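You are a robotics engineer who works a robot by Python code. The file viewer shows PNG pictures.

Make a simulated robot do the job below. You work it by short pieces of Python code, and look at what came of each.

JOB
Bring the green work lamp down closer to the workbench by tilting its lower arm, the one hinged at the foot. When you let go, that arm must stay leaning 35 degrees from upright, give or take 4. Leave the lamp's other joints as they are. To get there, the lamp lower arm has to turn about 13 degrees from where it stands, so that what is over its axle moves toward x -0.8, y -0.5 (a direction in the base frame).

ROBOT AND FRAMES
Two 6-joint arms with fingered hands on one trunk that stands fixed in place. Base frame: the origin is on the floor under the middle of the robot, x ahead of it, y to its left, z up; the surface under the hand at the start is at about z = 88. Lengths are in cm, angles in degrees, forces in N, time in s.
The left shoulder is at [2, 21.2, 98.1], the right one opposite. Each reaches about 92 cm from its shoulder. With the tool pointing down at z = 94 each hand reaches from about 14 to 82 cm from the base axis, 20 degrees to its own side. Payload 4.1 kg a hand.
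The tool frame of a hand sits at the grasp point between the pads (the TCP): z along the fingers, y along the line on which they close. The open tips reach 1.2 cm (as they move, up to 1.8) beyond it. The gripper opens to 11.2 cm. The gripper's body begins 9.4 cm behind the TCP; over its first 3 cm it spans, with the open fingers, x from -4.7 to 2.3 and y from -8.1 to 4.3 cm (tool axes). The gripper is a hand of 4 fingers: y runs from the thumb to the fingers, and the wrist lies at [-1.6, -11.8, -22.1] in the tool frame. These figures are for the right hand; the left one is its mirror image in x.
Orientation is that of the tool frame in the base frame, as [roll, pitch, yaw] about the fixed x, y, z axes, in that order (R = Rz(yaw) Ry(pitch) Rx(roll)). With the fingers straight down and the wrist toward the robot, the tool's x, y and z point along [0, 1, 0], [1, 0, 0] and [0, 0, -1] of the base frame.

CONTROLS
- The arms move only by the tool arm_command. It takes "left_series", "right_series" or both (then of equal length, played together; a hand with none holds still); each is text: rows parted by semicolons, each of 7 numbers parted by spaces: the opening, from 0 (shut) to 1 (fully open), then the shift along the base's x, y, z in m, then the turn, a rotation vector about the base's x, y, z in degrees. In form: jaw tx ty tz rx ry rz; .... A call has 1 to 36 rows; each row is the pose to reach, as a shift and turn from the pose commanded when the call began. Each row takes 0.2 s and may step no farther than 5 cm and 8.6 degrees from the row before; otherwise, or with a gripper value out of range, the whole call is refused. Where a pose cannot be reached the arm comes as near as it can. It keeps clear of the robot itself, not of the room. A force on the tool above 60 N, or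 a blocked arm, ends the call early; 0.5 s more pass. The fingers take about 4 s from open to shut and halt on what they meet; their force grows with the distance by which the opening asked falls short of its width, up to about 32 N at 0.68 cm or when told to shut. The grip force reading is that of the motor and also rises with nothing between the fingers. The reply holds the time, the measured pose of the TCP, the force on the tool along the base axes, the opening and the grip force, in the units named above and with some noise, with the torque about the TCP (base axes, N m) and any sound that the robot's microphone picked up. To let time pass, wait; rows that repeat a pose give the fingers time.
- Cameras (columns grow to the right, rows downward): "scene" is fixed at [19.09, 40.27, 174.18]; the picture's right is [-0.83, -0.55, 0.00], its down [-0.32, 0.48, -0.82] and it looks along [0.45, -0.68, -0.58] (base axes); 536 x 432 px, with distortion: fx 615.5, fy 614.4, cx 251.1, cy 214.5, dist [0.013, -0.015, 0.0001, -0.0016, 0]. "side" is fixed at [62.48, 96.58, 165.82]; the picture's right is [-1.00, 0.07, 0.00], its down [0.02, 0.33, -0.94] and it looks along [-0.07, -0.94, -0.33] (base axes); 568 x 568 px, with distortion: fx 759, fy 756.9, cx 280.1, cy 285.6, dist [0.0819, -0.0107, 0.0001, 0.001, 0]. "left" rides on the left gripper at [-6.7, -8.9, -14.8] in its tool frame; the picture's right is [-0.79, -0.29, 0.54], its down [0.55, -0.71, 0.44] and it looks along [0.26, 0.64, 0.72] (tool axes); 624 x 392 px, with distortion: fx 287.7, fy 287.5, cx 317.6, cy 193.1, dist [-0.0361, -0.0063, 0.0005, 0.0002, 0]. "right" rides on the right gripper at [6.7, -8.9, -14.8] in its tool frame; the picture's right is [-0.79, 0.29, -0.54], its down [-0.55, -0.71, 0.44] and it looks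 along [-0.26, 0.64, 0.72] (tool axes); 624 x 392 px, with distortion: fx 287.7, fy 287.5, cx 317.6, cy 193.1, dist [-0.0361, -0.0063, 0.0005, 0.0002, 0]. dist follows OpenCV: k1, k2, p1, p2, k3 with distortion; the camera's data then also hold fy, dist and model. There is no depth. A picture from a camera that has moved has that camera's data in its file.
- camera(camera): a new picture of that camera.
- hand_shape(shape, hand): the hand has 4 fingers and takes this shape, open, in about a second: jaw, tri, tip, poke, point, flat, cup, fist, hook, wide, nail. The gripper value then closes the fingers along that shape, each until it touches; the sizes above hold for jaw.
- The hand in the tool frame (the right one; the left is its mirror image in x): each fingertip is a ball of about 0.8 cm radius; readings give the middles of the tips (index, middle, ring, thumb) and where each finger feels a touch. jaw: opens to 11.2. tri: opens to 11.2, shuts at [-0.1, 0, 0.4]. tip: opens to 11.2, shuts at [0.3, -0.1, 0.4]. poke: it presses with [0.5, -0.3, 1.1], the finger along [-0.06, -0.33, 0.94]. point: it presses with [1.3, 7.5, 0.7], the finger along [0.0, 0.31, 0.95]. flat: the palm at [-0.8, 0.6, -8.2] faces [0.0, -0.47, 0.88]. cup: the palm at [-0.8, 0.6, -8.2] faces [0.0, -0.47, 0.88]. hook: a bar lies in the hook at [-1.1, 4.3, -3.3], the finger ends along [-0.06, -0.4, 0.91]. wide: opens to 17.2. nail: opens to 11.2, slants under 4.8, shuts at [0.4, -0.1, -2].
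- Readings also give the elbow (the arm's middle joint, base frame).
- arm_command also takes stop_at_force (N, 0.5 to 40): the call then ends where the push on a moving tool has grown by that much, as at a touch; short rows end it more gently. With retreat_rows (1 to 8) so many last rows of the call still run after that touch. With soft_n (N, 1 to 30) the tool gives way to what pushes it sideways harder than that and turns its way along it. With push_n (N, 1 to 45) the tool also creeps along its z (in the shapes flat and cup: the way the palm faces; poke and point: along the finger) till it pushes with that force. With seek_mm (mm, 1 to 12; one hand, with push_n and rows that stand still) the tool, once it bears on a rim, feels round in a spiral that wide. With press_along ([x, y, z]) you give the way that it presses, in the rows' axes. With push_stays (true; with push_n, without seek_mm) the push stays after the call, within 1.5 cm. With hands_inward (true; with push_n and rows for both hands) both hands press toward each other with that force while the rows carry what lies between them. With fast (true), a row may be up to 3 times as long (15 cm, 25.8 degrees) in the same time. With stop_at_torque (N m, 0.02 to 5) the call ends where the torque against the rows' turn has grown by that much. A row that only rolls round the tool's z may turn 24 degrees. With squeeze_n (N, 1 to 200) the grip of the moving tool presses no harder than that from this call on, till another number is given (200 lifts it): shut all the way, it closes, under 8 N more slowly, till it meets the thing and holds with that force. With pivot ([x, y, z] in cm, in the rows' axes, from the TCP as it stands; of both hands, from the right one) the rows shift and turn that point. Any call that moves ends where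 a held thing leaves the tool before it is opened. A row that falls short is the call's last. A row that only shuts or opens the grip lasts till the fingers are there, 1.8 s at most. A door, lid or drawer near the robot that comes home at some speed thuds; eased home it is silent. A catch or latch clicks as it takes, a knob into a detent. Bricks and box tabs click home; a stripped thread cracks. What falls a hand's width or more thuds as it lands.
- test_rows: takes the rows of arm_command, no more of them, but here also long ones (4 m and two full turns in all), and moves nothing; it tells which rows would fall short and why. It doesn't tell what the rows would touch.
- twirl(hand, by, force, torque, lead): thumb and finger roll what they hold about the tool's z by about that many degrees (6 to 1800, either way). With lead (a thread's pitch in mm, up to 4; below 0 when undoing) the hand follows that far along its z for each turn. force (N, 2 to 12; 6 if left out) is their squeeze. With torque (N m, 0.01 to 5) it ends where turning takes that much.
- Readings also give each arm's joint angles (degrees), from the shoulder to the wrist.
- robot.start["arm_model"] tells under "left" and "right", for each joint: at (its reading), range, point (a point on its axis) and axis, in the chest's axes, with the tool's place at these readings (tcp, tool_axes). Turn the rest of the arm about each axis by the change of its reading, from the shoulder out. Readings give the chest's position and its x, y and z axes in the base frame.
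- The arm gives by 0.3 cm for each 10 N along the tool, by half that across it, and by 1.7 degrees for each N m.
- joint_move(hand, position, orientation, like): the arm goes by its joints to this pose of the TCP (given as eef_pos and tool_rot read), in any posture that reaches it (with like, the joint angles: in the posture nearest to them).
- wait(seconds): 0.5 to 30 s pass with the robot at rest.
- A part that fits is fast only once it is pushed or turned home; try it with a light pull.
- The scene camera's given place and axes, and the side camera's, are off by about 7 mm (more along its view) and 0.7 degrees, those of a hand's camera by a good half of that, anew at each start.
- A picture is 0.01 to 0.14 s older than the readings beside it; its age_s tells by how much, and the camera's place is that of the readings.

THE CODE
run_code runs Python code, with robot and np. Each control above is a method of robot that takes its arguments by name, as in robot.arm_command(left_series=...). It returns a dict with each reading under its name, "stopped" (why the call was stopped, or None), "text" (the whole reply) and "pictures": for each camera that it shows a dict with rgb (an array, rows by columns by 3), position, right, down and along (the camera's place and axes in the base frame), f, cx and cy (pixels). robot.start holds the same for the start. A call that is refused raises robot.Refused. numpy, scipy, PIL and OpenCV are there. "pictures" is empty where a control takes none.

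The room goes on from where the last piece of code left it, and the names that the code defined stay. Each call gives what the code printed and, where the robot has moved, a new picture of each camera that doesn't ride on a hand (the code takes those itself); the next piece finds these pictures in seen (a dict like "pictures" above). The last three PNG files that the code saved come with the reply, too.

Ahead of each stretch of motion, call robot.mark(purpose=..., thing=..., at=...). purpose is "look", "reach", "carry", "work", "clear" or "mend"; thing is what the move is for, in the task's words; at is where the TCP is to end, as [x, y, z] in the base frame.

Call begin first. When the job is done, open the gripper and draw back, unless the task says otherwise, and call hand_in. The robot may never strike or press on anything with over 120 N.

Request:
begin()

```text
The code runs in /workdir/runs/start0.
clock: 0.0
left_eef_pos: [31.03, 8.0, 130.31]
left_tool_rot: [180.0, -0.1, 81.0]
left_contact_force: [-0.6, -0.8, 0.3]
left_torque: [0.0, 0.01, 0.01]
left_width: 11.16
left_grip_force: 0.2
left_shape: jaw
left_fingertips: [[-1.16, 6.32, 0.48], [1.2, 6.41, 0.31], [3.38, 6.43, 0.03], [0.0, -6.4, 0.19]]
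left_joint angles: [-66.1, 3.1, 0.0, 80.1, -38.2, 91.3, 47.7]
left_elbow: [4.36, 29.08, 134.66]
right_eef_pos: [33.33, -20.53, 130.31]
right_tool_rot: [-180.0, 0.0, 81.1]
right_contact_force: [0.3, 0.3, 0.2]
right_torque: [-0.01, -0.05, -0.02]
right_width: 11.17
right_grip_force: 0.1
right_shape: jaw
right_fingertips: [[1.17, 6.27, 0.43], [-1.13, 6.39, 0.37], [-3.4, 6.38, 0.07], [0.04, -6.42, 0.14]]
right_joint angles: [-54.3, -3.6, 0.0, 82.1, -44.2, 95.2, 49.8]
right_elbow: [2.73, -32.92, 133.64]
chest position: [-0.01, -0.03, 98.08]
chest axes: [[1.0, 0.0, 0.0], [0.0, 1.0, 0.0], [0.0, 0.0, 1.0]]
at 0 s; pictures: scene, side
```

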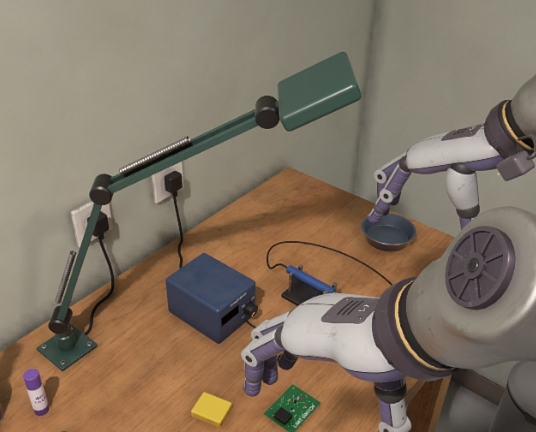

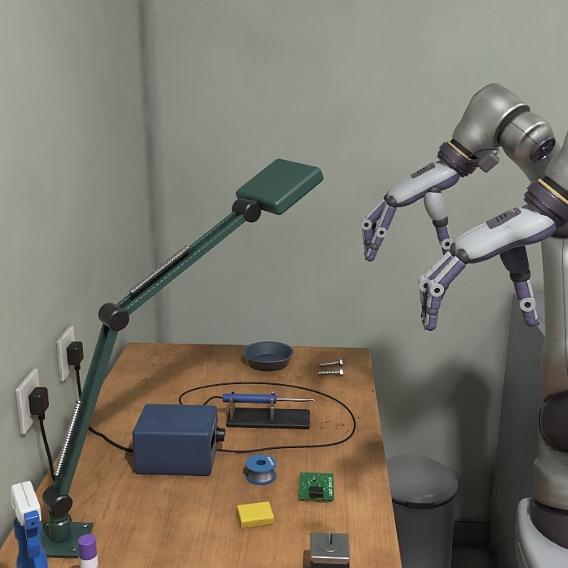

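```python
from PIL import Image
import cv2, json
print(robot.start.keys())
print(robot.start['arm_model'])
P0={}
for c in ['scene','side','left','right']:
    r=robot.camera(camera=c)
    P0[c]=r['pictures'][c]
    print(c,{k:v for k,v in P0[c].items() if k!='rgb'})
def up(p,name,s=2,box=None):
    im=Image.fromarray(p['rgb'])
    if box: im=im.crop(box)
    im.resize((im.width*s,im.height*s),Image.BICUBIC).save(name)
up(P0['scene'],'a.png',3,(0,30,380,400))
up(P0['side'],'b.png',3,(0,140,350,568))
up(P0['left'],'c.png',2)
```

```text
dict_keys(['stopped', 'text', 'clock', 'left_eef_pos', 'left_tool_rot', 'left_contact_force', 'left_torque', 'left_width', 'left_grip_force', 'left_shape', 'left_fingertips', 'left_joint angles', 'left_elbow', 'right_eef_pos', 'right_tool_rot', 'right_contact_force', 'right_torque', 'right_width', 'right_grip_force', 'right_shape', 'right_fingertips', 'right_joint angles', 'right_elbow', 'chest position', 'chest axes', 'pictures', 'arm_model'])
{'left': {'at': [-66.12, 3.06, 0.0, 80.13, -38.23, 91.28, 47.67], 'range': [[-129.0, 129.0], [-84.0, 118.0], [0.0, 0.0], [2.0, 147.0], [-164.0, 164.0], [-115.0, 115.0], [-172.0, 172.0]], 'point': [[2.0, 15.66, -15.14], [2.0, 21.19, 0.0], [2.24, 24.5, 10.66], [4.27, 29.05, 36.49], [7.71, 23.36, 43.55], [19.69, 11.43, 54.4], [23.86, 10.77, 48.81]], 'axis': [[0.0, 0.3429, 0.9394], [0.9144, 0.3803, -0.1388], [0.0, 0.0, 0.0], [0.9144, 0.3803, -0.1388], [-0.402, 0.8122, -0.4227], [0.6886, 0.5725, 0.4451], [-0.5944, 0.094, 0.7987]], 'slides': [False, False, False, False, False, False, False], 'tcp': [31.11, 7.96, 32.26], 'tool_axes': [[0.1566, 0.9877, 0.0003], [0.9877, -0.1566, 0.0], [0.0, 0.0003, -1.0]]}, 'right': {'at': [-54.33, -3.64, 0.0, 82.15, -44.15, 95.24, 49.75], 'range': [[-129.0, 129.0], [-84.0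, 118.0], [0.0, 0.0], [2.0, 147.0], [-164.0, 164.0], [-115.0, 115.0], [-172.0, 172.0]], 'point': [[2.0, -15.66, -15.14], [2.0, -21.19, 0.0], [1.59, -25.55, 10.27], [2.74, -33.05, 35.46], [7.45, -28.71, 42.74], [21.5, -20.33, 54.4], [25.66, -20.98, 48.81]], 'axis': [[0.0, 0.3429, -0.9394], [-0.8124, 0.5478, 0.2], [0.0, 0.0, 0.0], [-0.8124, 0.5478, 0.2], [0.5715, 0.6795, 0.4602], [-0.5019, 0.733, -0.4591], [0.5943, -0.0934, -0.7988]], 'slides': [False, False, False, False, False, False, False], 'tcp': [33.43, -20.53, 32.26], 'tool_axes': [[0.1554, 0.9879, 0.0001], [0.9879, -0.1554, -0.0003], [-0.0002, 0.0002, -1.0]]}}
scene {'position': array([ 19.09,  40.27, 174.18]), 'right': array([-0.8319, -0.5549,  0.    ]), 'down': array([-0.3206,  0.4808, -0.8161]), 'along': array([ 0.4528, -0.679 , -0.5779]), 'f': 615.5, 'cx': 251.1, 'cy': 214.5, 'fy': 614.4, 'dist': array([ 0.013 , -0.015 ,  0.0001, -0.0016,  0.    ]), 'model': 'radial', 'age_s': 0.078}
side {'position': array([ 62.48,  96.58, 165.82]), 'right': array([-0.9976,  0.0693,  0.    ]), 'down': array([ 0.0227,  0.3276, -0.9445]), 'along': array([-0.0654, -0.9423, -0.3284]), 'f': 759.0, 'cx': 280.1, 'cy': 285.6, 'fy': 756.9, 'dist': array([ 0.0819, -0.0107,  0.0001,  0.001 ,  0.    ]), 'model': 'radial', 'age_s': 0.062}
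left {'position': array([ 21.18,   2.7 , 145.17]), 'right': array([-0.4075, -0.7378, -0.5382]), 'down': array([-0.6145,  0.6575, -0.4359]), 'along': array([ 0.6754,  0.153 , -0.7214]), 'f': 287.7, 'cx': 317.6, 'cy': 193.1, 'fy': 287.5, 'dist': array([-0.0361, -0.0063,  0.0005,  0.0002,  0.    ]), 'model': 'radial', 'age_s': 0.029}
right {'position': array([ 25.54, -12.56, 145.04]), 'right': array([ 0.1595, -0.8281,  0.5374]), 'down': array([-0.7877, -0.4349, -0.4364]), 'along': array([ 0.5951, -0.3537, -0.7217]), 'f': 287.7, 'cx': 317.6, 'cy': 193.1, 'fy': 287.5, 'dist': array([-0.0361, -0.0063,  0.0005,  0.0002,  0.    ]), 'model': 'radial', 'age_s': 0.044}
at 0 s; pictures: a.png, b.png, c.png
```

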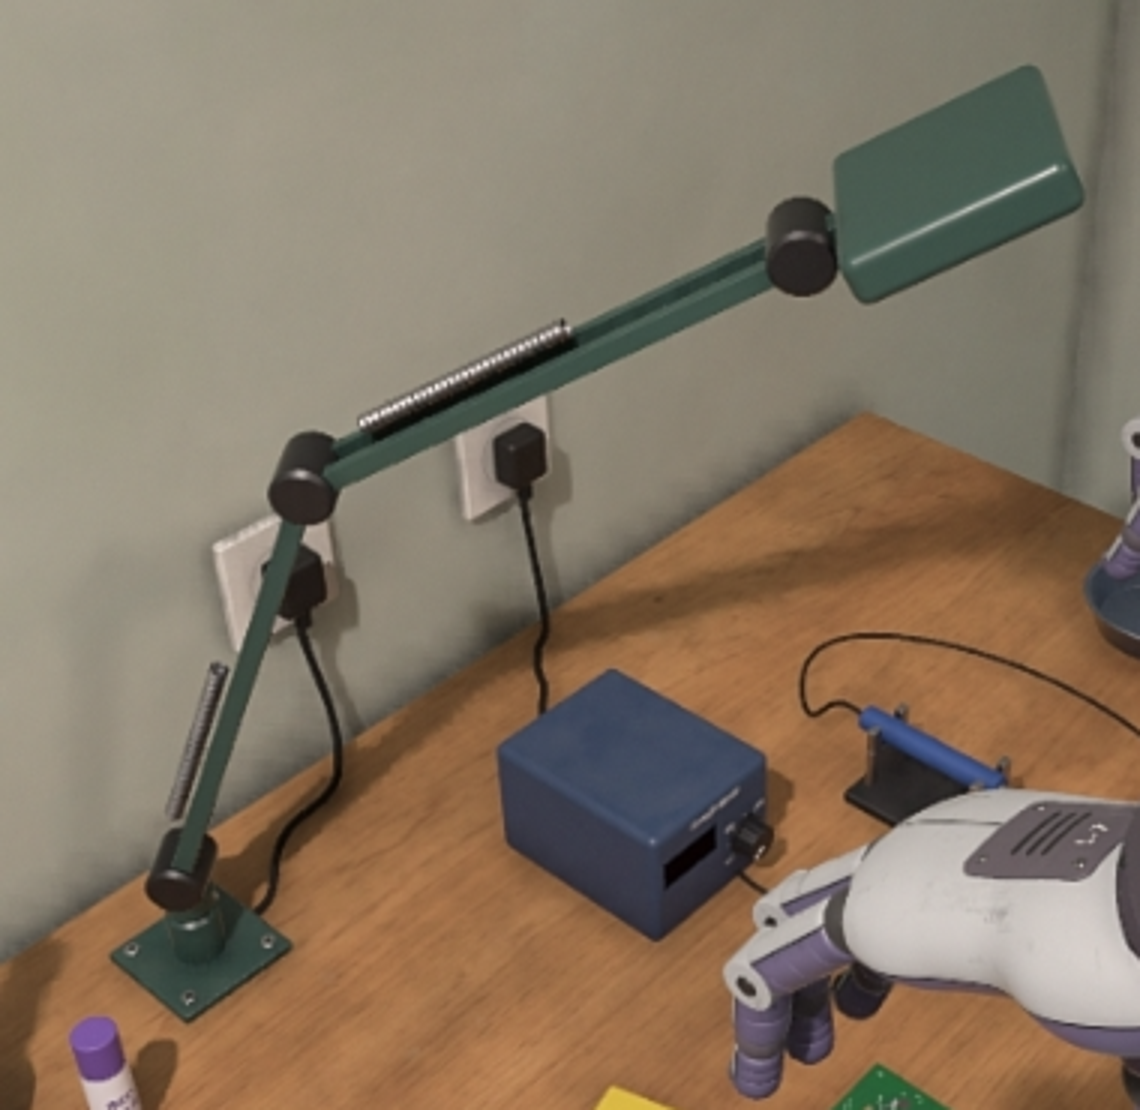

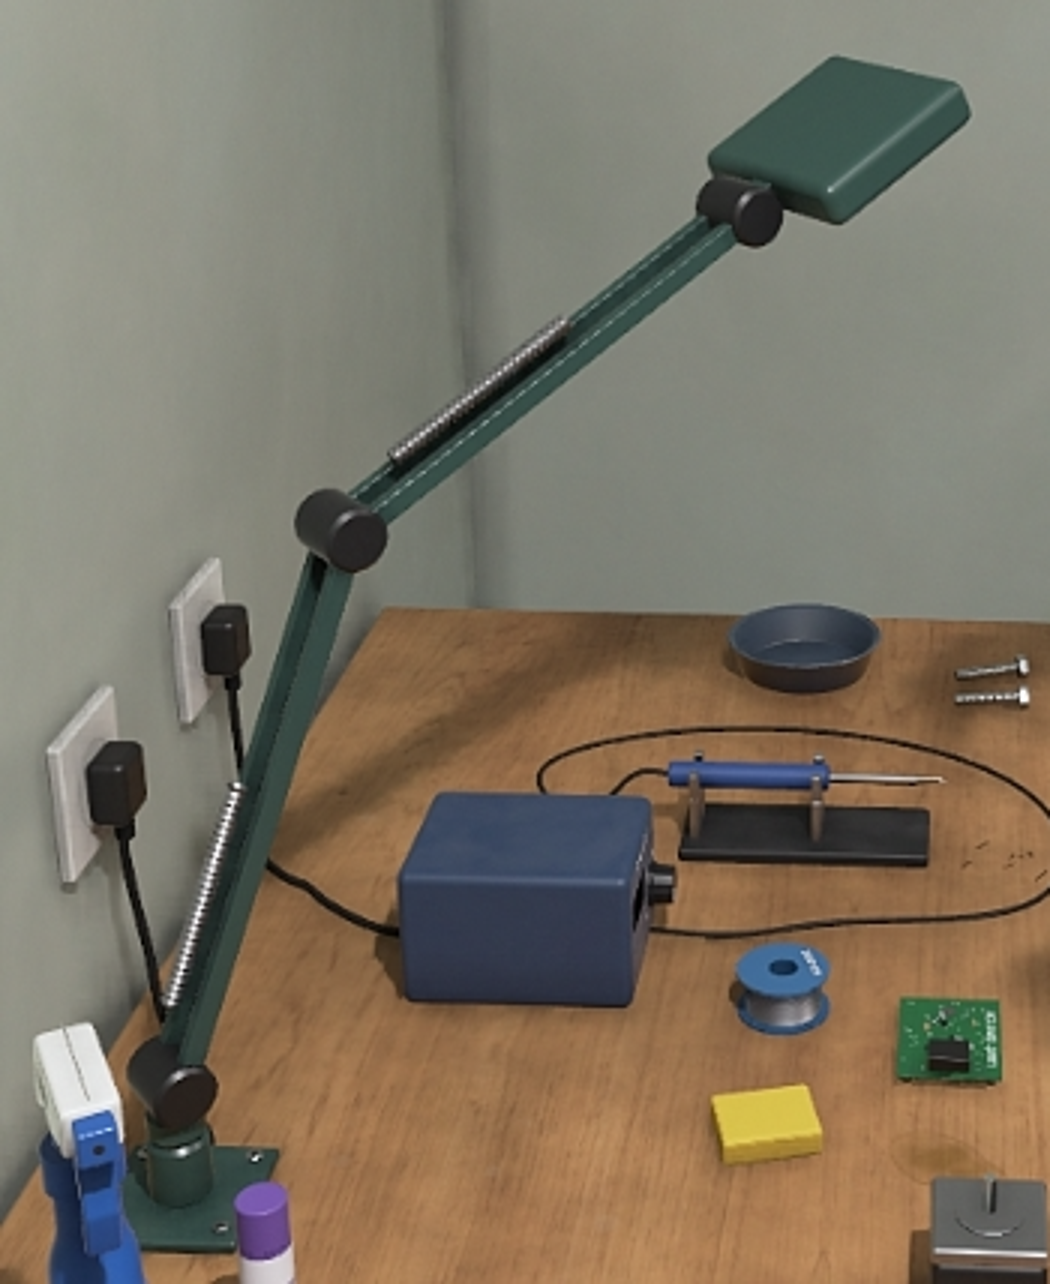

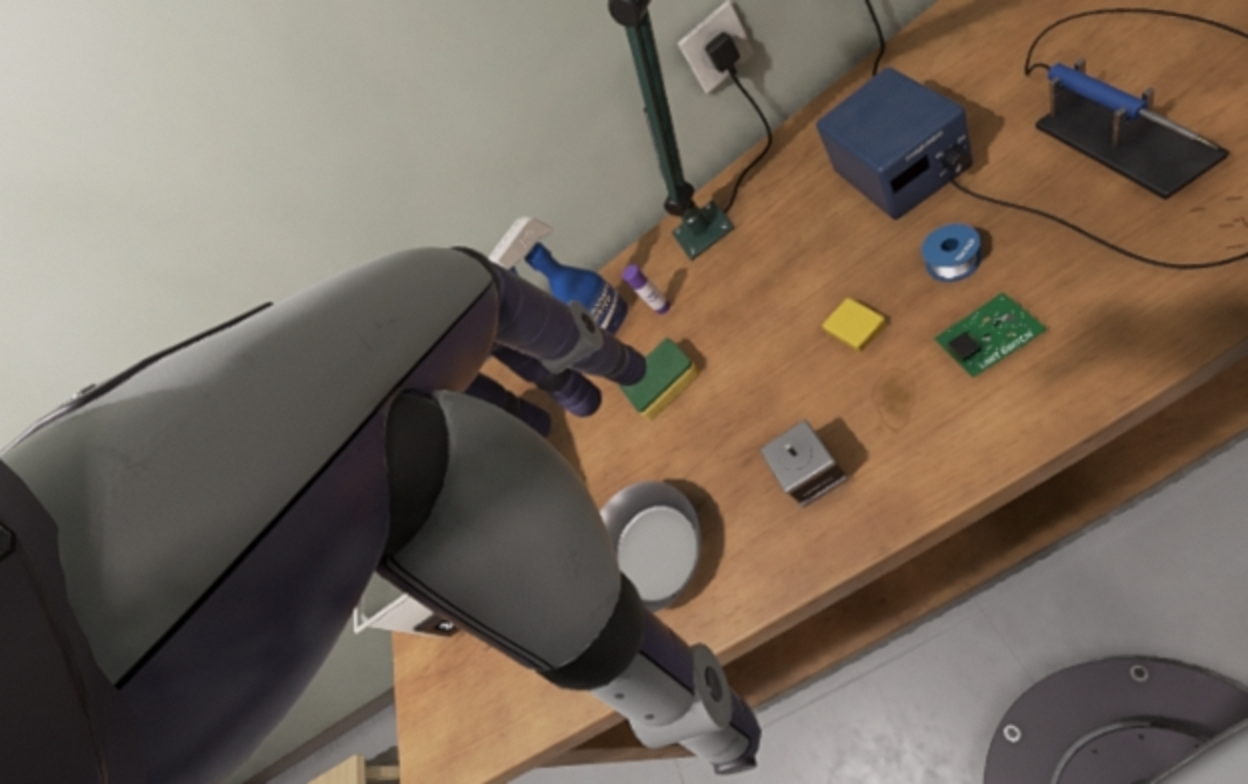

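```python
up(P0['right'],'a.png',2)
def crops(items,name,s=10,h=24):
    ims=[]
    for p,(u,v) in items:
        im=Image.fromarray(p['rgb']).crop((u-h,v-h,u+h,v+h)).resize((2*h*s,2*h*s),Image.BICUBIC)
        a=np.array(im).astype(float)/255
        a=(a**0.6*255).astype(np.uint8)
        ims.append(a)
    Image.fromarray(np.hstack(ims)).save(name)
crops([(P0['scene'],(61,320)),(P0['scene'],(101,189)),(P0['scene'],(267,112))],'b.png')
crops([(P0['side'],(58,501)),(P0['side'],(114,317)),(P0['side'],(247,210))],'c.png')
```

```text
at 0 s; pictures: a.png, b.png, c.png
```

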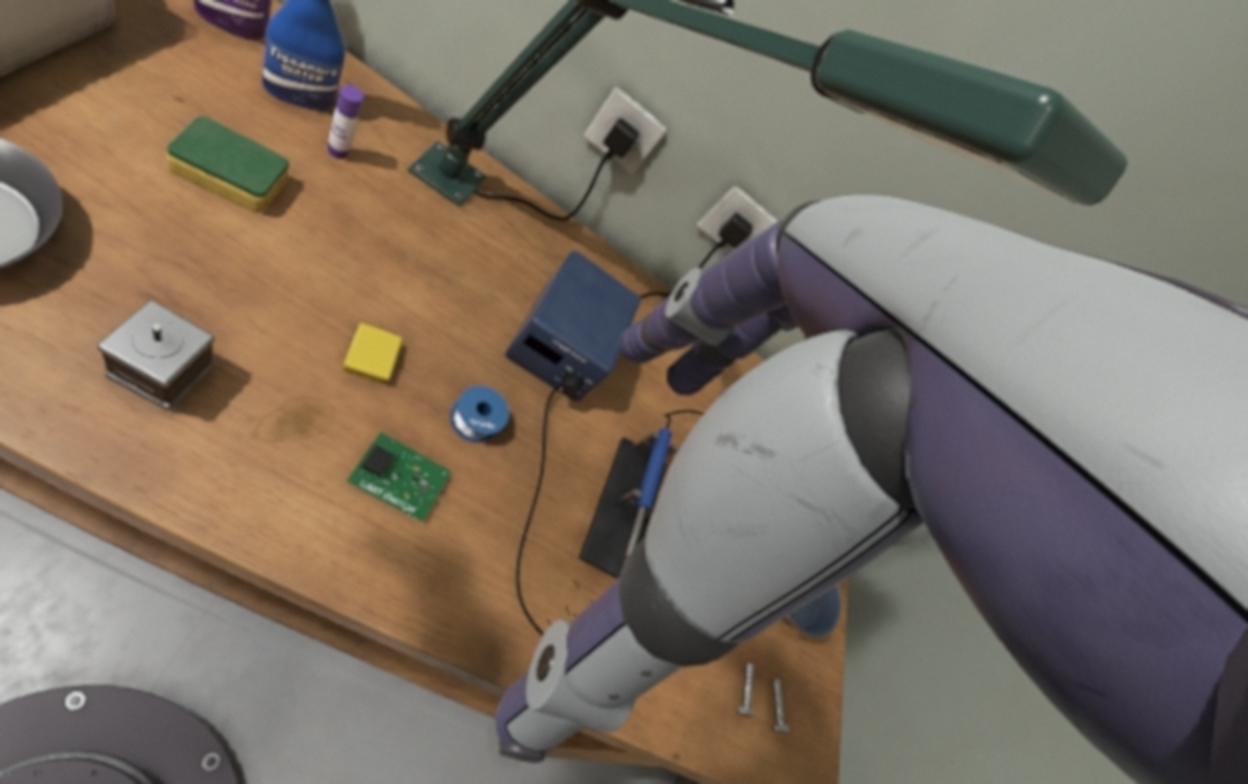

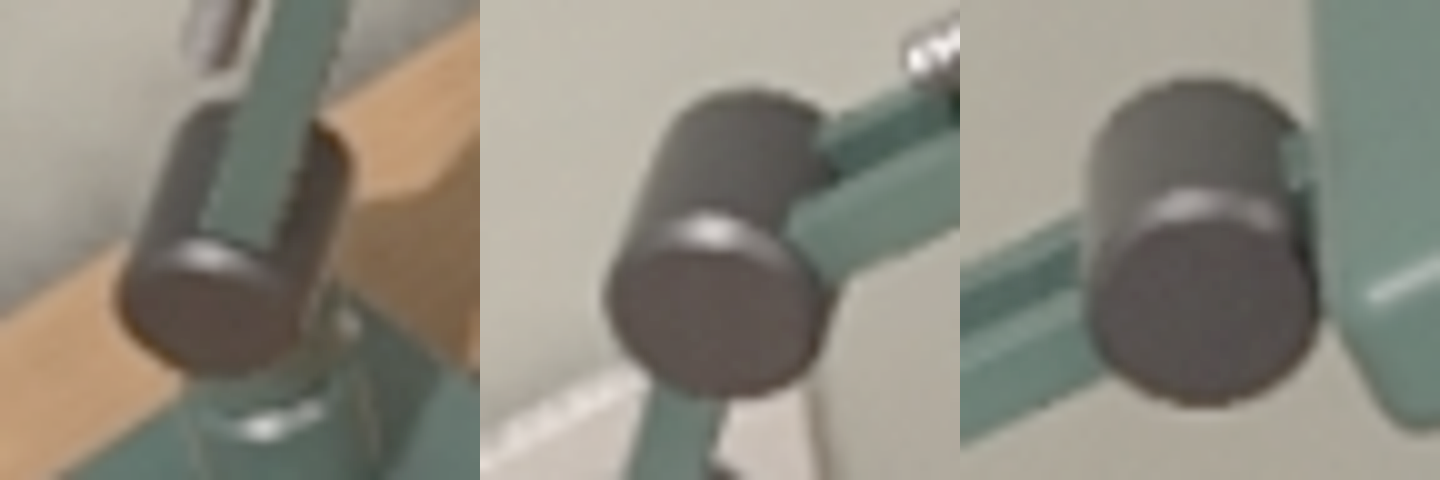

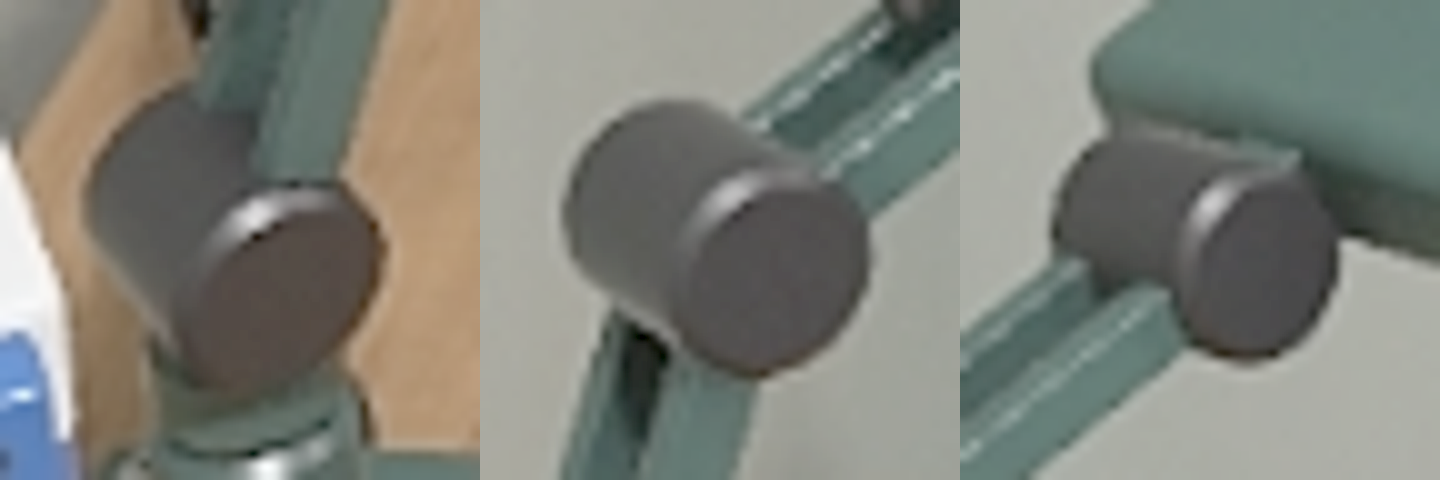

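```python
def K(p): return np.array([[p['f'],0,p['cx']],[0,p['fy'],p['cy']],[0,0,1.]])
def Rc(p): return np.array([p['right'],p['down'],p['along']])
def ray(p,uv):
    n=cv2.undistortPoints(np.array([[uv]],float),K(p),np.array(p['dist']))[0,0]
    d=Rc(p).T@np.array([n[0],n[1],1.]); return np.array(p['position']),d/np.linalg.norm(d)
def proj(p,X):
    X=np.atleast_2d(np.array(X,float)); Xc=(X-p['position'])@Rc(p).T
    return cv2.projectPoints(Xc,np.zeros(3),np.zeros(3),K(p),np.array(p['dist']))[0][:,0]
def tri(obs):
    A=np.zeros((3,3));b=np.zeros(3)
    for p,uv in obs:
        o,d=ray(p,uv);M=np.eye(3)-np.outer(d,d);A+=M;b+=M@o
    X=np.linalg.solve(A,b)
    return X,[np.round(proj(p,X)[0]-uv,1) for p,uv in obs]
sc,sd,lc,rc=[P0[k] for k in ['scene','side','left','right']]
np.set_printoptions(precision=2,suppress=True)
F,e=tri([(sc,(60,319.3)),(sd,(57.05,500.6))]);print(F,e)
E,e=tri([(sc,(101,189)),(sd,(113.2,316.4))]);print(E,e)
H,e=tri([(sc,(266.7,111.7)),(sd,(246.1,210.3))]);print(H,e)
print(tri([(sc,(60,319.3)),(sd,(57.05,500.6)),(lc,(339.2,99)),(rc,(232.5,66.5))]))
print(tri([(sc,(101,189)),(sd,(113.2,316.4)),(lc,(314.5,2))]))
for a,b in [(F,E),(E,H),(F,H)]:
    d=b-a;print(np.linalg.norm(d),np.degrees(np.arctan2(np.hypot(d[0],d[1]),d[2])),np.degrees(np.arctan2(d[1],d[0])))
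# end faces
print(tri([(sc,(36.5+21.2,295.5+31)),(sd,(33.5+28.3,476.5+29.3))]))
print(tri([(sc,(76.5+23.6,164.5+31.2)),(sd,(89.5+29.2,292.5+27.6))]))
print(tri([(sc,(242.5+24.6,87.5+30.5)),(sd,(222.5+30,185.5+26.4))]))
```

```text
[89.71 -5.55 96.53] [array([0.6, 1.9]), array([-1.3, -1.8])]
[ 80.2  -11.3  124.15] [array([0.5, 1.6]), array([-0.9, -1.4])]
[ 59.72 -24.6  136.96] [array([0.4, 1.5]), array([-0.6, -1.2])]
(array([90.05, -6.46, 95.56]), [array([4.1, 2. ]), array([-1.8,  0.2]), array([-2.5, -0.4]), array([0.7, 0.7])])
(array([ 80.62, -12.46, 123.18]), [array([4.9, 2.7]), array([-2.2,  1.9]), array([-3.2, -2.7])])
29.768667383941473 21.917647365039137 -148.8239272004004
27.565270354621163 62.32096811983438 -147.00532177356573
53.80976743933415 41.30606017171058 -147.57417583708562
(array([88.71, -4.14, 96.54]), [array([0.6, 1.8]), array([-1.3, -1.8])])
(array([ 79.24, -10.12, 123.98]), [array([0.5, 1.5]), array([-0.8, -1.3])])
(array([ 58.71, -23.07, 136.98]), [array([0.3, 1.1]), array([-0.5, -0.8])])
at 0 s; pictures: none, as the robot has not moved
```

```python
def crops(items,name,s=6,h=32,g=0.7,cols=4):
    ims=[]
    for p,(u,v) in items:
        im=Image.fromarray(p['rgb']).crop((u-h,v-h,u+h,v+h)).resize((2*h*s,2*h*s),Image.BICUBIC)
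        a=((np.array(im).astype(float)/255)**g*255).astype(np.uint8)
        ims.append(a)
    while len(ims)%cols: ims.append(np.zeros_like(ims[0]))
    Image.fromarray(np.vstack([np.hstack(ims[i:i+cols]) for i in range(0,len(ims),cols)])).save(name)
    def conv(x,y):
        w=2*h*s;i=int(y//w)*cols+int(x//w);p,(u,v)=items[i]
        return p,(u-h+(x%w)/s-0.5,v-h+(y%w)/s-0.5)
    return conv
cA=crops([(sc,(67,345)),(sd,(66,536)),(lc,(351,113)),(rc,(224,84)),(sc,(212,405)),(sd,(256,515)),(lc,(427,162)),(rc,(187,176)),(sc,(293,405)),(sd,(317,487)),(lc,(495,167)),(rc,(200,238))],'a.png',s=5)
cB=crops([(sc,(212,297)),(sd,(180,440)),(lc,(448,70)),(rc,(288,163)),(sc,(270,365)),(sd,(440,300)),(sd,(385,235)),(sd,(520,300))],'b.png',s=4,h=50,cols=3)
cC=crops([(sc,(318,92)),(sd,(280,190)),(sc,(50,382)),(sd,(50,518)),(lc,(290,140)),(rc,(160,50))],'c.png',s=4,h=50,cols=3)
```

```text
at 0 s; pictures: a.png, b.png, c.png
```

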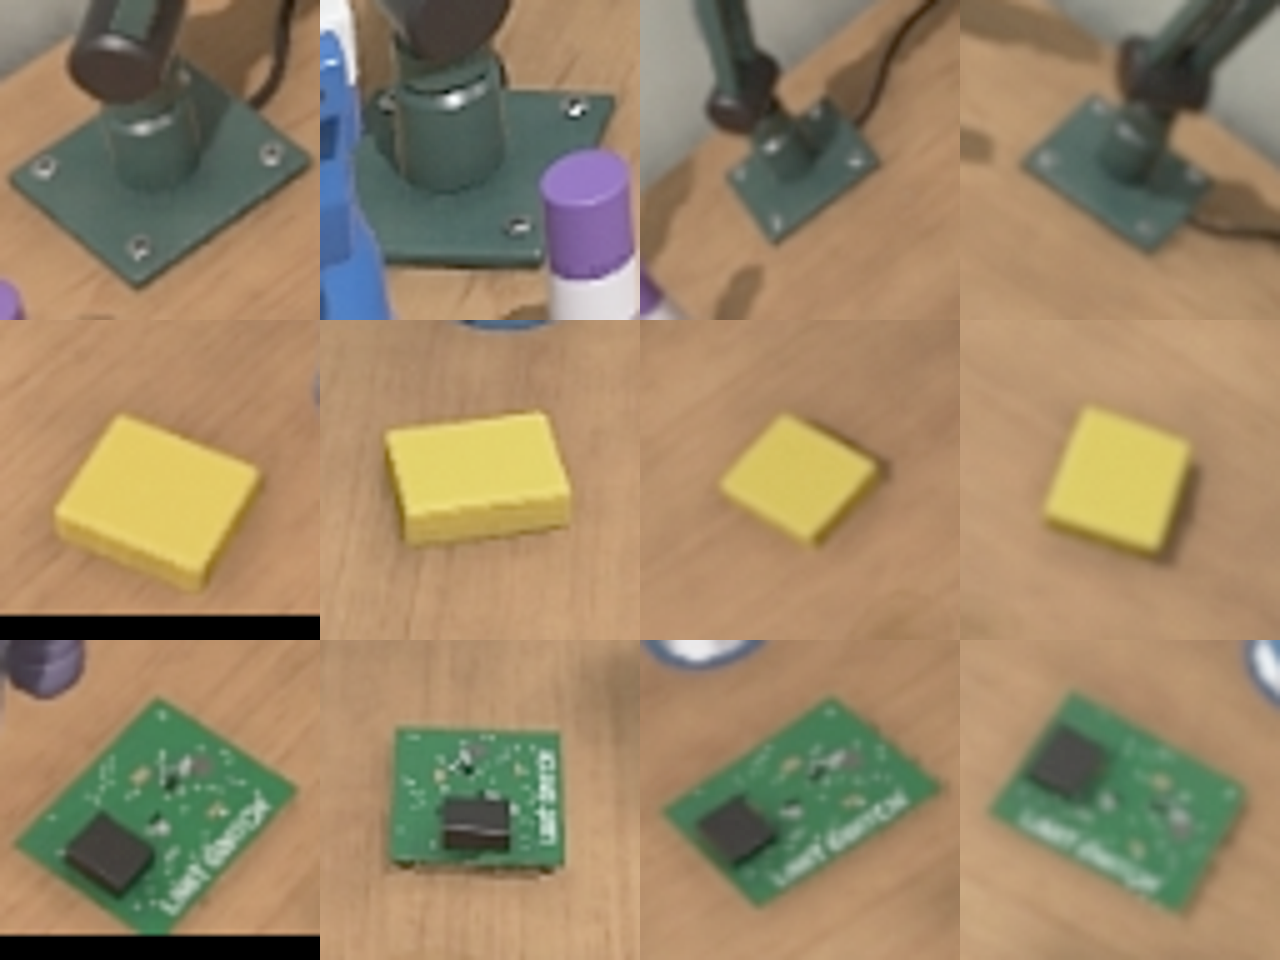

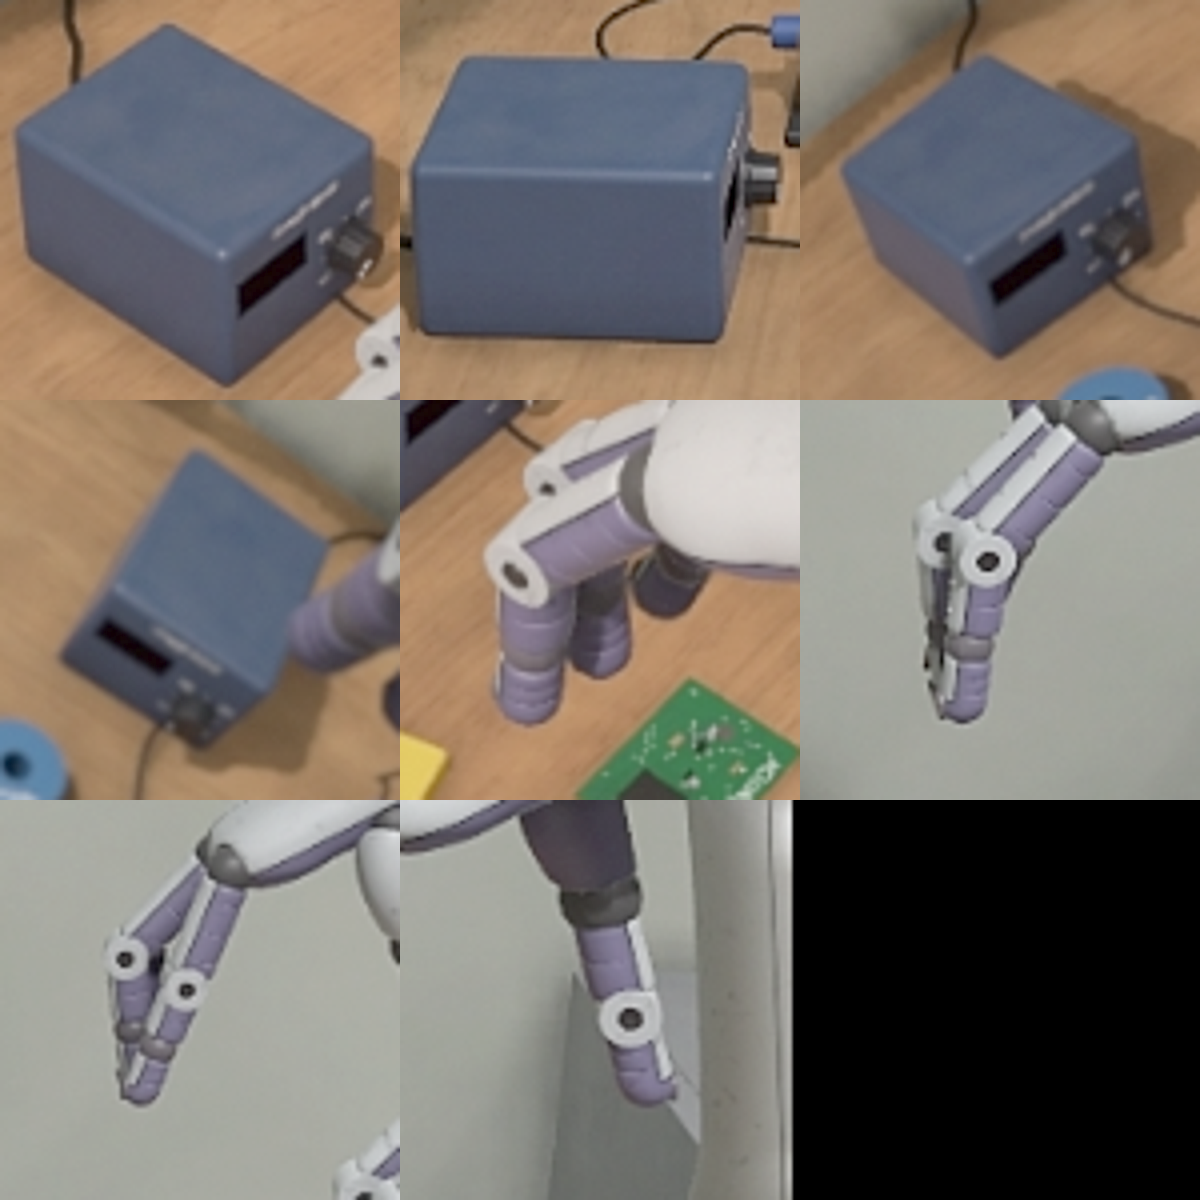

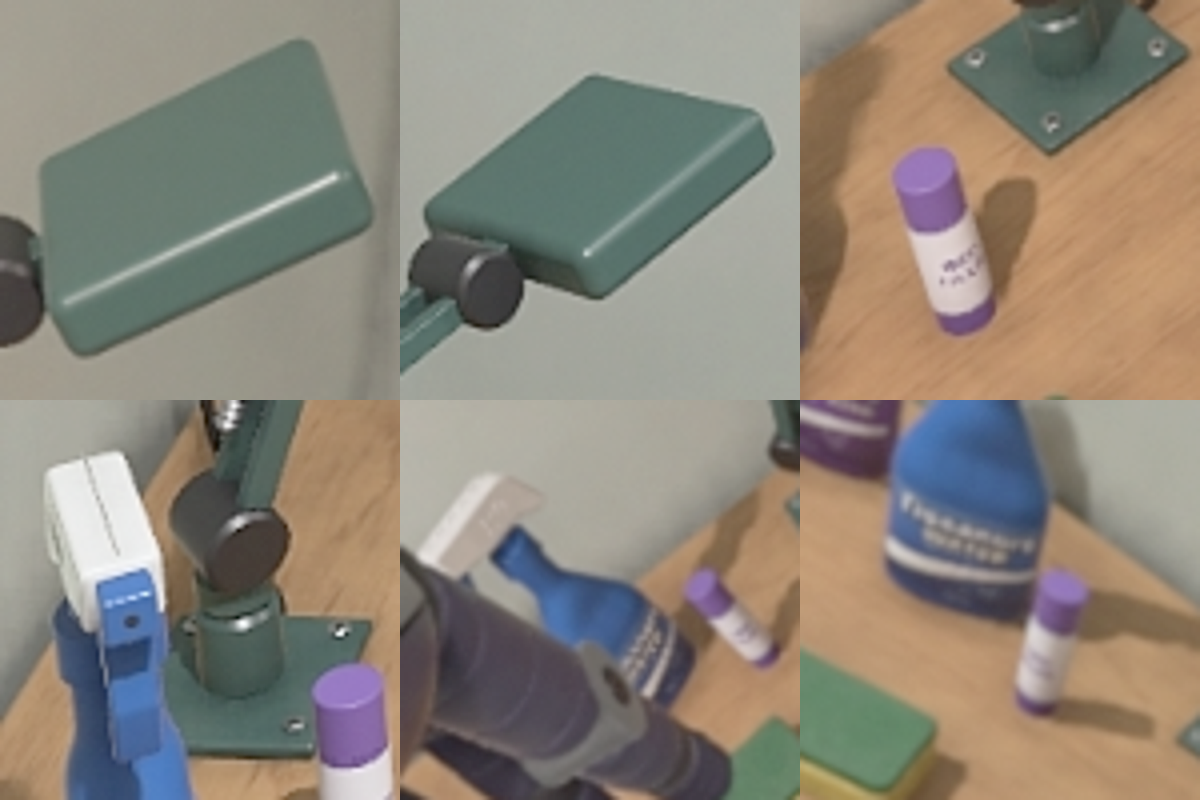

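```python
from scipy.spatial.transform import Rotation as Ro
from scipy.optimize import least_squares
S=robot.start
for k in P0: P0[k]['name']=k
def pose(r,h): return np.array(r[h+'_eef_pos']),Ro.from_euler('xyz',r[h+'_tool_rot'],degrees=True).as_matrix()
pL,RL=pose(S,'left');pR,RR=pose(S,'right')
tL=pL+np.array(S['left_fingertips'])@RL.T;tR=pR+np.array(S['right_fingertips'])@RR.T
pts={
's1':[cA(140,247),cA(518,226),cA(776,223),cA(1048,160)],
's2':[cA(272,154),cA(575,108),cA(856,161),cA(1144,227)],
's3':[cA(44,167),cA(741,177),cA(1097,108)],
'y1':[cA(122,415),cA(386,431),cA(783,413),cA(1194,441)],
'y2':[cA(261,467),cA(545,411),cA(879,465),cA(1160,543)],
'y3':[cA(201,568),cA(571,492),cA(815,537),cA(1045,510)],
'y4':[cA(55,511),cA(405,514),cA(720,483),cA(1088,404)],
'p1':[cA(158,697),cA(396,728),cA(832,696),cA(1247,790)],
'p2':[cA(298,790),cA(561,732),cA(942,787),cA(1183,915)],
'p4':[cA(15,844),cA(390,861),cA(663,810),cA(1073,690)],
'p3':[cA(565,865),cA(759,908),cA(988,809)],
'b1':[cB(222,254),cB(711,177),cB(975,264),cB(113,587)],
'glue':[cC(926,170),cC(349,684),cC(702,583),cC(1063,583)],
'F':[(sc,(60,319.3)),(sd,(57.05,500.6)),cA(743,94),cA(1163,75)],
'E':[(sc,(101,189)),(sd,(113.2,316.4))],
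'H':[(sc,(266.7,111.7)),(sd,(246.1,210.3))],
'h1':[cC(345,174),cC(755,116),(rc,(523,49.5))],
'h2':[cC(64,304),cC(587,256)],
'h3':[cC(302,43),cC(594,78)],
'spray':[cC(85,458),cC(497,477)],
}
known=[(cB(528,692),tL[2]),(cB(601,648),tL[1]),(cB(665,588),tL[0]),(cB(964,702),tL[2]),(cB(143,1087),tR[0]),(cB(648,1083),tL[3])]
names=['scene','side','left','right']
def corr(p,c):
    q=dict(p);R=Ro.from_rotvec(np.radians(c[3:])).as_matrix();M=Rc(p)
    q['position']=p['position']+M.T@c[:3]
    M2=R@M;q['right'],q['down'],q['along']=M2
    return q
X0=np.array([tri(o)[0] for o in pts.values()])
def res(x):
    C=x[:24].reshape(4,6);X=x[24:].reshape(-1,3)
    cam={n:corr(P0[n],C[i]) for i,n in enumerate(names)}
    r=[]
    for Xi,o in zip(X,pts.values()):
        for p,uv in o: r+=list((proj(cam[p['name']],Xi)[0]-uv)/0.5)
    for (p,uv),Xi in known: r+=list((proj(cam[p['name']],Xi)[0]-uv)/1.2)
    sg=np.array([[.4,.4,.7,.45,.45,.45]]*2+[[.25,.25,.35,.3,.3,.3]]*2)
    return np.r_[r,(C/sg).ravel()]
s=least_squares(res,np.r_[np.zeros(24),X0.ravel()],loss='soft_l1',f_scale=2)
CC=dict(zip(names,s.x[:24].reshape(4,6)));XX=dict(zip(pts,s.x[24:].reshape(-1,3)))
print(CC);print(XX);print(np.round(s.fun,1))
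def fix(p,n): return corr(p,CC[n])
F,E,H=XX['F'],XX['E'],XX['H']
def ang(a,b):
    d=b-a;return np.round([np.linalg.norm(d),np.degrees(np.arctan2(np.hypot(d[0],d[1]),d[2])),np.degrees(np.arctan2(d[1],d[0]))],2)
for a,b in [(F,E),(E,H),(F,H),(XX['h2'],XX['h1'])]: print(ang(a,b))
```

```text
{'scene': array([ 0.33, -0.25, -0.23,  0.31, -0.51, -0.  ]), 'side': array([ 0.05, -0.07,  0.67,  0.  , -0.01,  0.12]), 'left': array([-0.31, -0.07, -0.23, -0.08,  0.04,  0.04]), 'right': array([ 0.06,  0.34,  0.3 , -0.02, -0.31,  0.29])}
{'s1': array([86.99, -3.55, 89.14]), 's2': array([86.3 , -9.23, 89.12]), 's3': array([92.65, -4.14, 89.14]), 'y1': array([ 61.99, -11.82,  89.76]), 'y2': array([ 56.73, -12.58,  89.79]), 'y3': array([56.09, -8.33, 89.7 ]), 'y4': array([61.45, -7.54, 89.67]), 'p1': array([ 50.53, -21.97,  88.88]), 'p2': array([ 44.72, -21.31,  88.87]), 'p4': array([ 51.51, -14.26,  88.76]), 'p3': array([ 45.67, -13.44,  88.93]), 'b1': array([ 66.9 , -22.92,  96.76]), 'glue': array([82.88,  5.04, 97.3 ]), 'F': array([89.52, -6.73, 95.63]), 'E': array([ 80.07, -12.54, 123.5 ]), 'H': array([ 59.52, -26.21, 136.38]), 'h1': array([ 47.55, -27.43, 142.88]), 'h2': array([ 54.78, -22.7 , 138.27]), 'h3': array([ 53.57, -36.54, 142.96]), 'spray': array([ 89.32,   9.92, 109.93])}
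[ 0.4 -0.3 -0.1  0.2  0.7  0.2 -0.3 -0.8 -0.   0.1 -0.1 -0.1  0.5  0.2
  0.  -0.4  0.2  1.   0.1 -0.7  0.6 -0.7 -1.1 -1.2  0.2  0.1  0.8  0.3
 -0.8  0.6 -0.2  0.1 -0.3 -0.3 -0.4 -0.7 -0.7  1.3  0.1  0.7 -0.  -0.5
 -1.6  0.4  1.   0.8 -0.5 -0.3  0.1 -0.1  0.1  0.2 -0.1  0.4  0.3  0.2
  0.5  0.3  0.3  0.1  0.6 -1.4  0.4 -0.7 -0.2  0.7  1.1 -0.2 -1.3 -1.1
  0.   0.  -0.  -0.2 -0.   0.6  0.4 -0.2 -0.4 -0.2 -0.3 -0.  -0.2  0.7
  0.7  1.4  0.4  0.3 -3.1 -0.9  1.8  0.3 -0.6 -1.2  0.3  0.1 -0.2  1.1
 -0.1  0.8  0.   0.1 -0.3 -0.3  0.7  0.3 -0.3 -0.3  0.1  0.3 -0.1 -0.2
  0.   0.2 -0.1 -0.2 -0.1 -0.4  0.2  0.4 -0.1  0.   0.1  0.3 -0.2 -0.3
 -0.  -0.2  0.1  0.2  0.2  0.4 -0.3 -1.   1.   0.1 -0.7 -0.9  0.3  0.7
 -0.5 -0.1 -0.  -0.1  0.2 -0.3  0.8 -0.6 -0.3  0.7 -1.1 -0.   0.1 -0.2
  1.   0.  -0.   0.3 -1.3 -0.3 -0.7 -0.3  0.1  0.1  0.2  1.4  0.8 -0.1
 -1.   1. ]
[  30.     21.71 -148.39]
[  27.84   62.44 -146.37]
[  54.23   41.28 -146.99]
[   9.79   61.93 -146.79]
at 0 s; pictures: none, as the robot has not moved
```

```python
az=np.radians(-147.0);U=np.array([np.cos(az),np.sin(az),0]);Z=np.array([0,0,1.]);AX=np.cross(Z,U)
print(U,AX)
def rot(a,d): return Ro.from_rotvec(np.radians(d)*np.array(a)/np.linalg.norm(a)).as_matrix()
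AM=S['arm_model'];CH=np.array(S['chest position'])
def fk(h,q):
    m=AM[h];R=np.eye(3);t=np.zeros(3);P=[]
    for i in range(7):
        p=np.array(m['point'][i]);P.append(R@p+t+CH)
        if i==2: continue
        Ri=rot(m['axis'][i],q[i]-m['at'][i])
        t=R@(p-Ri@p)+t;R=R@Ri
    return R@np.array(m['tcp'])+t+CH,R@np.array(m['tool_axes']).T,np.array(P)
def ik(h,p,R,q0):
    idx=[0,1,3,4,5,6];rg=np.array(AM[h]['range'])[idx]
    def f(x):
        q=np.zeros(7);q[idx]=x;a,B,_=fk(h,q)
        return np.r_[a-p,20*Ro.from_matrix(B@R.T).as_rotvec()]
    s=least_squares(f,np.clip(np.array(q0)[idx],rg[:,0]+.01,rg[:,1]-.01),bounds=(rg[:,0],rg[:,1]))
    q=np.zeros(7);q[idx]=s.x;return q,np.linalg.norm(s.fun)
th0=21.8;dth=35-th0
def dirv(t): return U*np.sin(np.radians(t))+Z*np.cos(np.radians(t))
def tang(t): return U*np.cos(np.radians(t))-Z*np.sin(np.radians(t))
Rt=rot(AX,dth)
for k in ['E','H','h1','h2','h3']: print(k,F+Rt@(XX[k]-F),(XX[k]-F)@AX)
print('right tips',tR,(tR-F)@AX)
# spring ends, arm edges
scf,sdf=fix(sc,'scene'),fix(sd,'side')
def loc(X,t=th0): return np.array([(X-F)@dirv(t),(X-F)@tang(t),(X-F)@AX])
for a,b in [((219/3-.5,30+664/3-.5),(237/3-.5,140+785/3-.5)),((174/3-.5,30+815/3-.5),(170/3-.5,140+1006/3-.5))]:
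    X,e=tri([(scf,a),(sdf,b)]);print('spring',loc(X),e)
G=F+23.5*dirv(th0)
for h in ['left','right']:
    if h=='left':
        z=AX;y=-tang(th0)
    else:
        z=-tang(th0);y=AX
    R0=np.array([np.cross(y,z),y,z]).T
    for yaw in ([0,10,20] if h=='left' else [0]):
      for tilt in [0,15,30]:
        R=rot(dirv(th0),yaw)@R0@rot([0,1,0],tilt if h=='left' else -tilt)
        q,e=ik(h,G,R,AM[h]['at']);q2,e2=ik(h,F+Rt@(G-F),Rt@R,q)
        print(h,yaw,tilt,R[:,2],q.round(),round(e,2),q2.round(),round(e2,2),fk(h,q)[2][[3,5]].round().tolist(),fk(h,q2)[2][[3,5]].round().tolist())
```

```text
[-0.84 -0.54  0.  ] [ 0.54 -0.84  0.  ]
E [ 74.98 -15.85 120.23] -0.268417004443256
H [ 52.51 -30.77 127.13] 0.004718614676770613
h1 [ 39.53 -32.64 131.02] -5.494005666348656
h2 [ 47.45 -27.46 128.51] -5.525246374923399
h3 [ 45.54 -41.76 131.12] 5.429441409045839
right tips [[ 39.71 -20.34 129.88]
 [ 39.47 -22.63 129.94]
 [ 39.11 -24.88 130.24]
 [ 26.99 -19.5  130.17]] [-15.71 -13.92 -12.23 -23.34]
spring [16.13 -1.37  0.12] [array([0.2, 0.3]), array([-0.2, -0.3])]
spring [ 4.15 -1.33  0.09] [array([ 0. , -0.1]), array([0., 0.])]
left 0 0 [ 0.54 -0.84  0.  ] [-27.  67.   0.  40.   5. -22.  49.] 0.0 [-28.  65.   0.  58.  -3. -43.  45.] 0.0 [[34.0, 10.0, 114.0], [61.0, 1.0, 112.0]] [[33.0, 10.0, 116.0], [59.0, -0.0, 107.0]]
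left 0 15 [ 0.61 -0.76 -0.24] [-28.  83.   0.   2. -46.  15.  91.] 1.31 [ -21.   87.    0.    2. -138.   -1.  172.] 5.09 [[35.0, 5.0, 105.0], [61.0, -0.0, 118.0]] [[37.0, 8.0, 101.0], [61.0, -3.0, 114.0]]
left 0 30 [ 0.63 -0.63 -0.46] [ -27.   64.    0.   43. -102.   19.  141.] 0.0 [ -27.   59.    0.   62. -142.   31.  172.] 1.09 [[33.0, 11.0, 116.0], [59.0, -3.0, 122.0]] [[32.0, 12.0, 119.0], [55.0, -6.0, 117.0]]
left 10 0 [ 0.67 -0.74  0.06] [-29.  69.   0.  36.  26. -29.  29.] 0.0 [-31.  68.   0.  54.   9. -51.  36.] 0.0 [[33.0, 8.0, 113.0], [60.0, -2.0, 110.0]] [[33.0, 8.0, 114.0], [58.0, -4.0, 105.0]]
left 10 15 [ 0.73 -0.66 -0.18] [ -26.   70.    0.   36. -124.   24.  172.] 2.53 [ -30.   67.    0.   49. -135.   38.  172.] 5.91 [[35.0, 10.0, 112.0], [60.0, -5.0, 118.0]] [[33.0, 8.0, 115.0], [56.0, -10.0, 116.0]]
left 10 30 [ 0.74 -0.54 -0.41] [ -29.   66.    0.   43. -110.   31.  153.] 0.0 [ -30.   62.    0.   60. -136.   44.  172.] 1.35 [[33.0, 9.0, 115.0], [58.0, -6.0, 121.0]] [[32.0, 10.0, 117.0], [54.0, -10.0, 116.0]]
left 20 0 [ 0.78 -0.62  0.13] [-32.  74.   0.  28.  40. -37.  16.] 0.0 [-33.  74.   0.  46.  19. -57.  29.] 0.0 [[33.0, 5.0, 111.0], [59.0, -7.0, 109.0]] [[33.0, 5.0, 112.0], [57.0, -8.0, 103.0]]
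left 20 15 [ 0.83 -0.54 -0.12] [ -29.   80.    0.   23. -121.   36.  172.] 2.01 [ -30.   95.    0.    2. -133.   39.  172.] 3.65 [[35.0, 5.0, 107.0], [59.0, -10.0, 115.0]] [[34.0, 2.0, 98.0], [57.0, -14.0, 108.0]]
left 20 30 [ 0.83 -0.43 -0.35] [ -32.   74.    0.   30. -104.   41.  150.] 0.0 [ -33.   68.    0.   54. -130.   55.  172.] 1.36 [[33.0, 5.0, 111.0], [57.0, -10.0, 120.0]] [[32.0, 6.0, 115.0], [54.0, -14.0, 114.0]]
right 0 0 [0.78 0.51 0.37] [-17.  55.   0.  64.  21. -50.  63.] 0.0 [-15.  57.   0.  75.  12. -72.  80.] 0.0 [[33.0, -18.0, 119.0], [59.0, -12.0, 108.0]] [[34.0, -19.0, 117.0], [57.0, -14.0, 101.0]]
right 0 15 [0.83 0.54 0.12] [-18.  49.   0.  62.  37. -34.  39.] 0.0 [-15.  49.   0.  81.  17. -58.  68.] 0.0 [[31.0, -20.0, 122.0], [57.0, -13.0, 113.0]] [[31.0, -21.0, 121.0], [55.0, -15.0, 106.0]]
right 0 30 [ 0.83  0.54 -0.14] [ -14.   47.    0.   64. -103.   24.  172.] 3.84 [-11.  40.   0.  73. -99.  18. 172.] 9.7 [[31.0, -22.0, 122.0], [59.0, -14.0, 124.0]] [[28.0, -25.0, 124.0], [57.0, -18.0, 125.0]]
at 0 s; pictures: none, as the robot has not moved
```

```python
z=AX;y=-tang(th0);RG=np.array([np.cross(y,z),y,z]).T
G=F+23.5*dirv(th0)-0.3*AX
PRE=G-7*AX
qs=np.array(S['left_joint angles'])
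qp,e=ik('left',PRE,RG,[-27,67,0,40,5,-22,49]);print(PRE,qp,e,Ro.from_matrix(RG).as_euler('xyz',degrees=True))
hp=np.array([[-1.2,6.3,.4],[3.4,6.4,0],[0,-6.4,.2],[-6.7,-8.9,-14.8],[5.2,4,-8],[5.2,-4,-12],[-2.6,8,-4]])
def dseg(P,a,b):
    t=np.clip((P-a)@(b-a)/((b-a)@(b-a)),0,1);return np.linalg.norm(P-a-np.outer(t,b-a),axis=1).min()
for t in np.linspace(0,1,11):
    p,R,J=fk('left',qs+(qp-qs)*t);W=p+hp@R.T
    print(round(t,1),p,R[:,2],'lower',round(dseg(W,F,E),1),'upper',round(dseg(W,E,H),1),'spray',round(dseg(W,XX['spray'],XX['spray']+[-4,25,0]),1),'minz',W[:,2].min().round(1),'maxx',W[:,0].max().round(1))
def overlay(p,box,s,segs,name):
    im=Image.fromarray(p['rgb']).crop(box);im=im.resize((im.width*s,im.height*s),Image.BICUBIC)
    a=((np.array(im)/255.)**0.6*255).astype(np.uint8);b=a.copy()
    for A,B,c in segs:
        uv=(proj(p,np.linspace(A,B,8))+0.5-np.array(box[:2]))*s
        cv2.polylines(b,[uv.round().astype(np.int32)],False,c,1,cv2.LINE_AA)
    Image.fromarray(np.hstack([a,b])).save(name)
def bars(F,t,wo=1.3,wi=0.55,tk=0.6):
    sg=[]
    for w in (-wo,-wi,wi,wo):
        for k in (-tk,tk):
            o=F+w*AX+k*tang(t);sg.append((o+2*dirv(t),o+28.3*dirv(t),(255,0,0) if k<0 else (255,255,0)))
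    return sg
overlay(sdf,(70,295,140,400),9,bars(F,21.7),'a.png')
```

```text
[ 78.23  -5.36 117.45] [-23.56  53.01   0.    68.87  -2.29 -36.75  55.63] 2.147013994169847e-11 [90.  68.2 33. ]
0.0 [ 31.11   7.91 130.33] [-0.  0. -1.] lower 46.0 upper 36.9 spray 54.6 minz 129.9 maxx 38.6
0.1 [ 35.41   1.75 129.31] [ 0.02 -0.13 -0.99] lower 40.3 upper 29.7 spray 51.1 minz 128.8 maxx 42.6
0.2 [ 39.84  -3.81 128.27] [ 0.03 -0.27 -0.96] lower 35.1 upper 23.2 spray 47.7 minz 127.5 maxx 46.9
0.3 [ 44.45  -8.55 127.27] [ 0.05 -0.42 -0.91] lower 29.3 upper 17.4 spray 44.7 minz 126.1 maxx 51.5
0.4 [ 49.3  -12.28 126.33] [ 0.07 -0.55 -0.83] lower 23.9 upper 12.5 spray 42.0 minz 124.9 maxx 56.4
0.5 [ 54.37 -14.8  125.41] [ 0.11 -0.68 -0.73] lower 18.7 upper 8.6 spray 39.2 minz 123.6 maxx 61.4
0.6 [ 59.61 -15.93 124.43] [ 0.16 -0.78 -0.6 ] lower 13.6 upper 5.7 spray 34.9 minz 122.4 maxx 66.6
0.7 [ 64.86 -15.56 123.27] [ 0.23 -0.86 -0.46] lower 8.4 upper 3.2 spray 29.9 minz 121.0 maxx 71.7
0.8 [ 69.92 -13.63 121.79] [ 0.33 -0.89 -0.31] lower 4.3 upper 2.1 spray 24.4 minz 119.4 maxx 76.6
0.9 [ 74.48 -10.18 119.88] [ 0.43 -0.89 -0.15] lower 3.8 upper 3.9 spray 18.5 minz 115.4 maxx 80.9
1.0 [ 78.23  -5.36 117.45] [ 0.54 -0.84 -0.  ] lower 9.2 upper 10.5 spray 12.7 minz 111.1 maxx 84.3
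at 0 s; pictures: a.png
```

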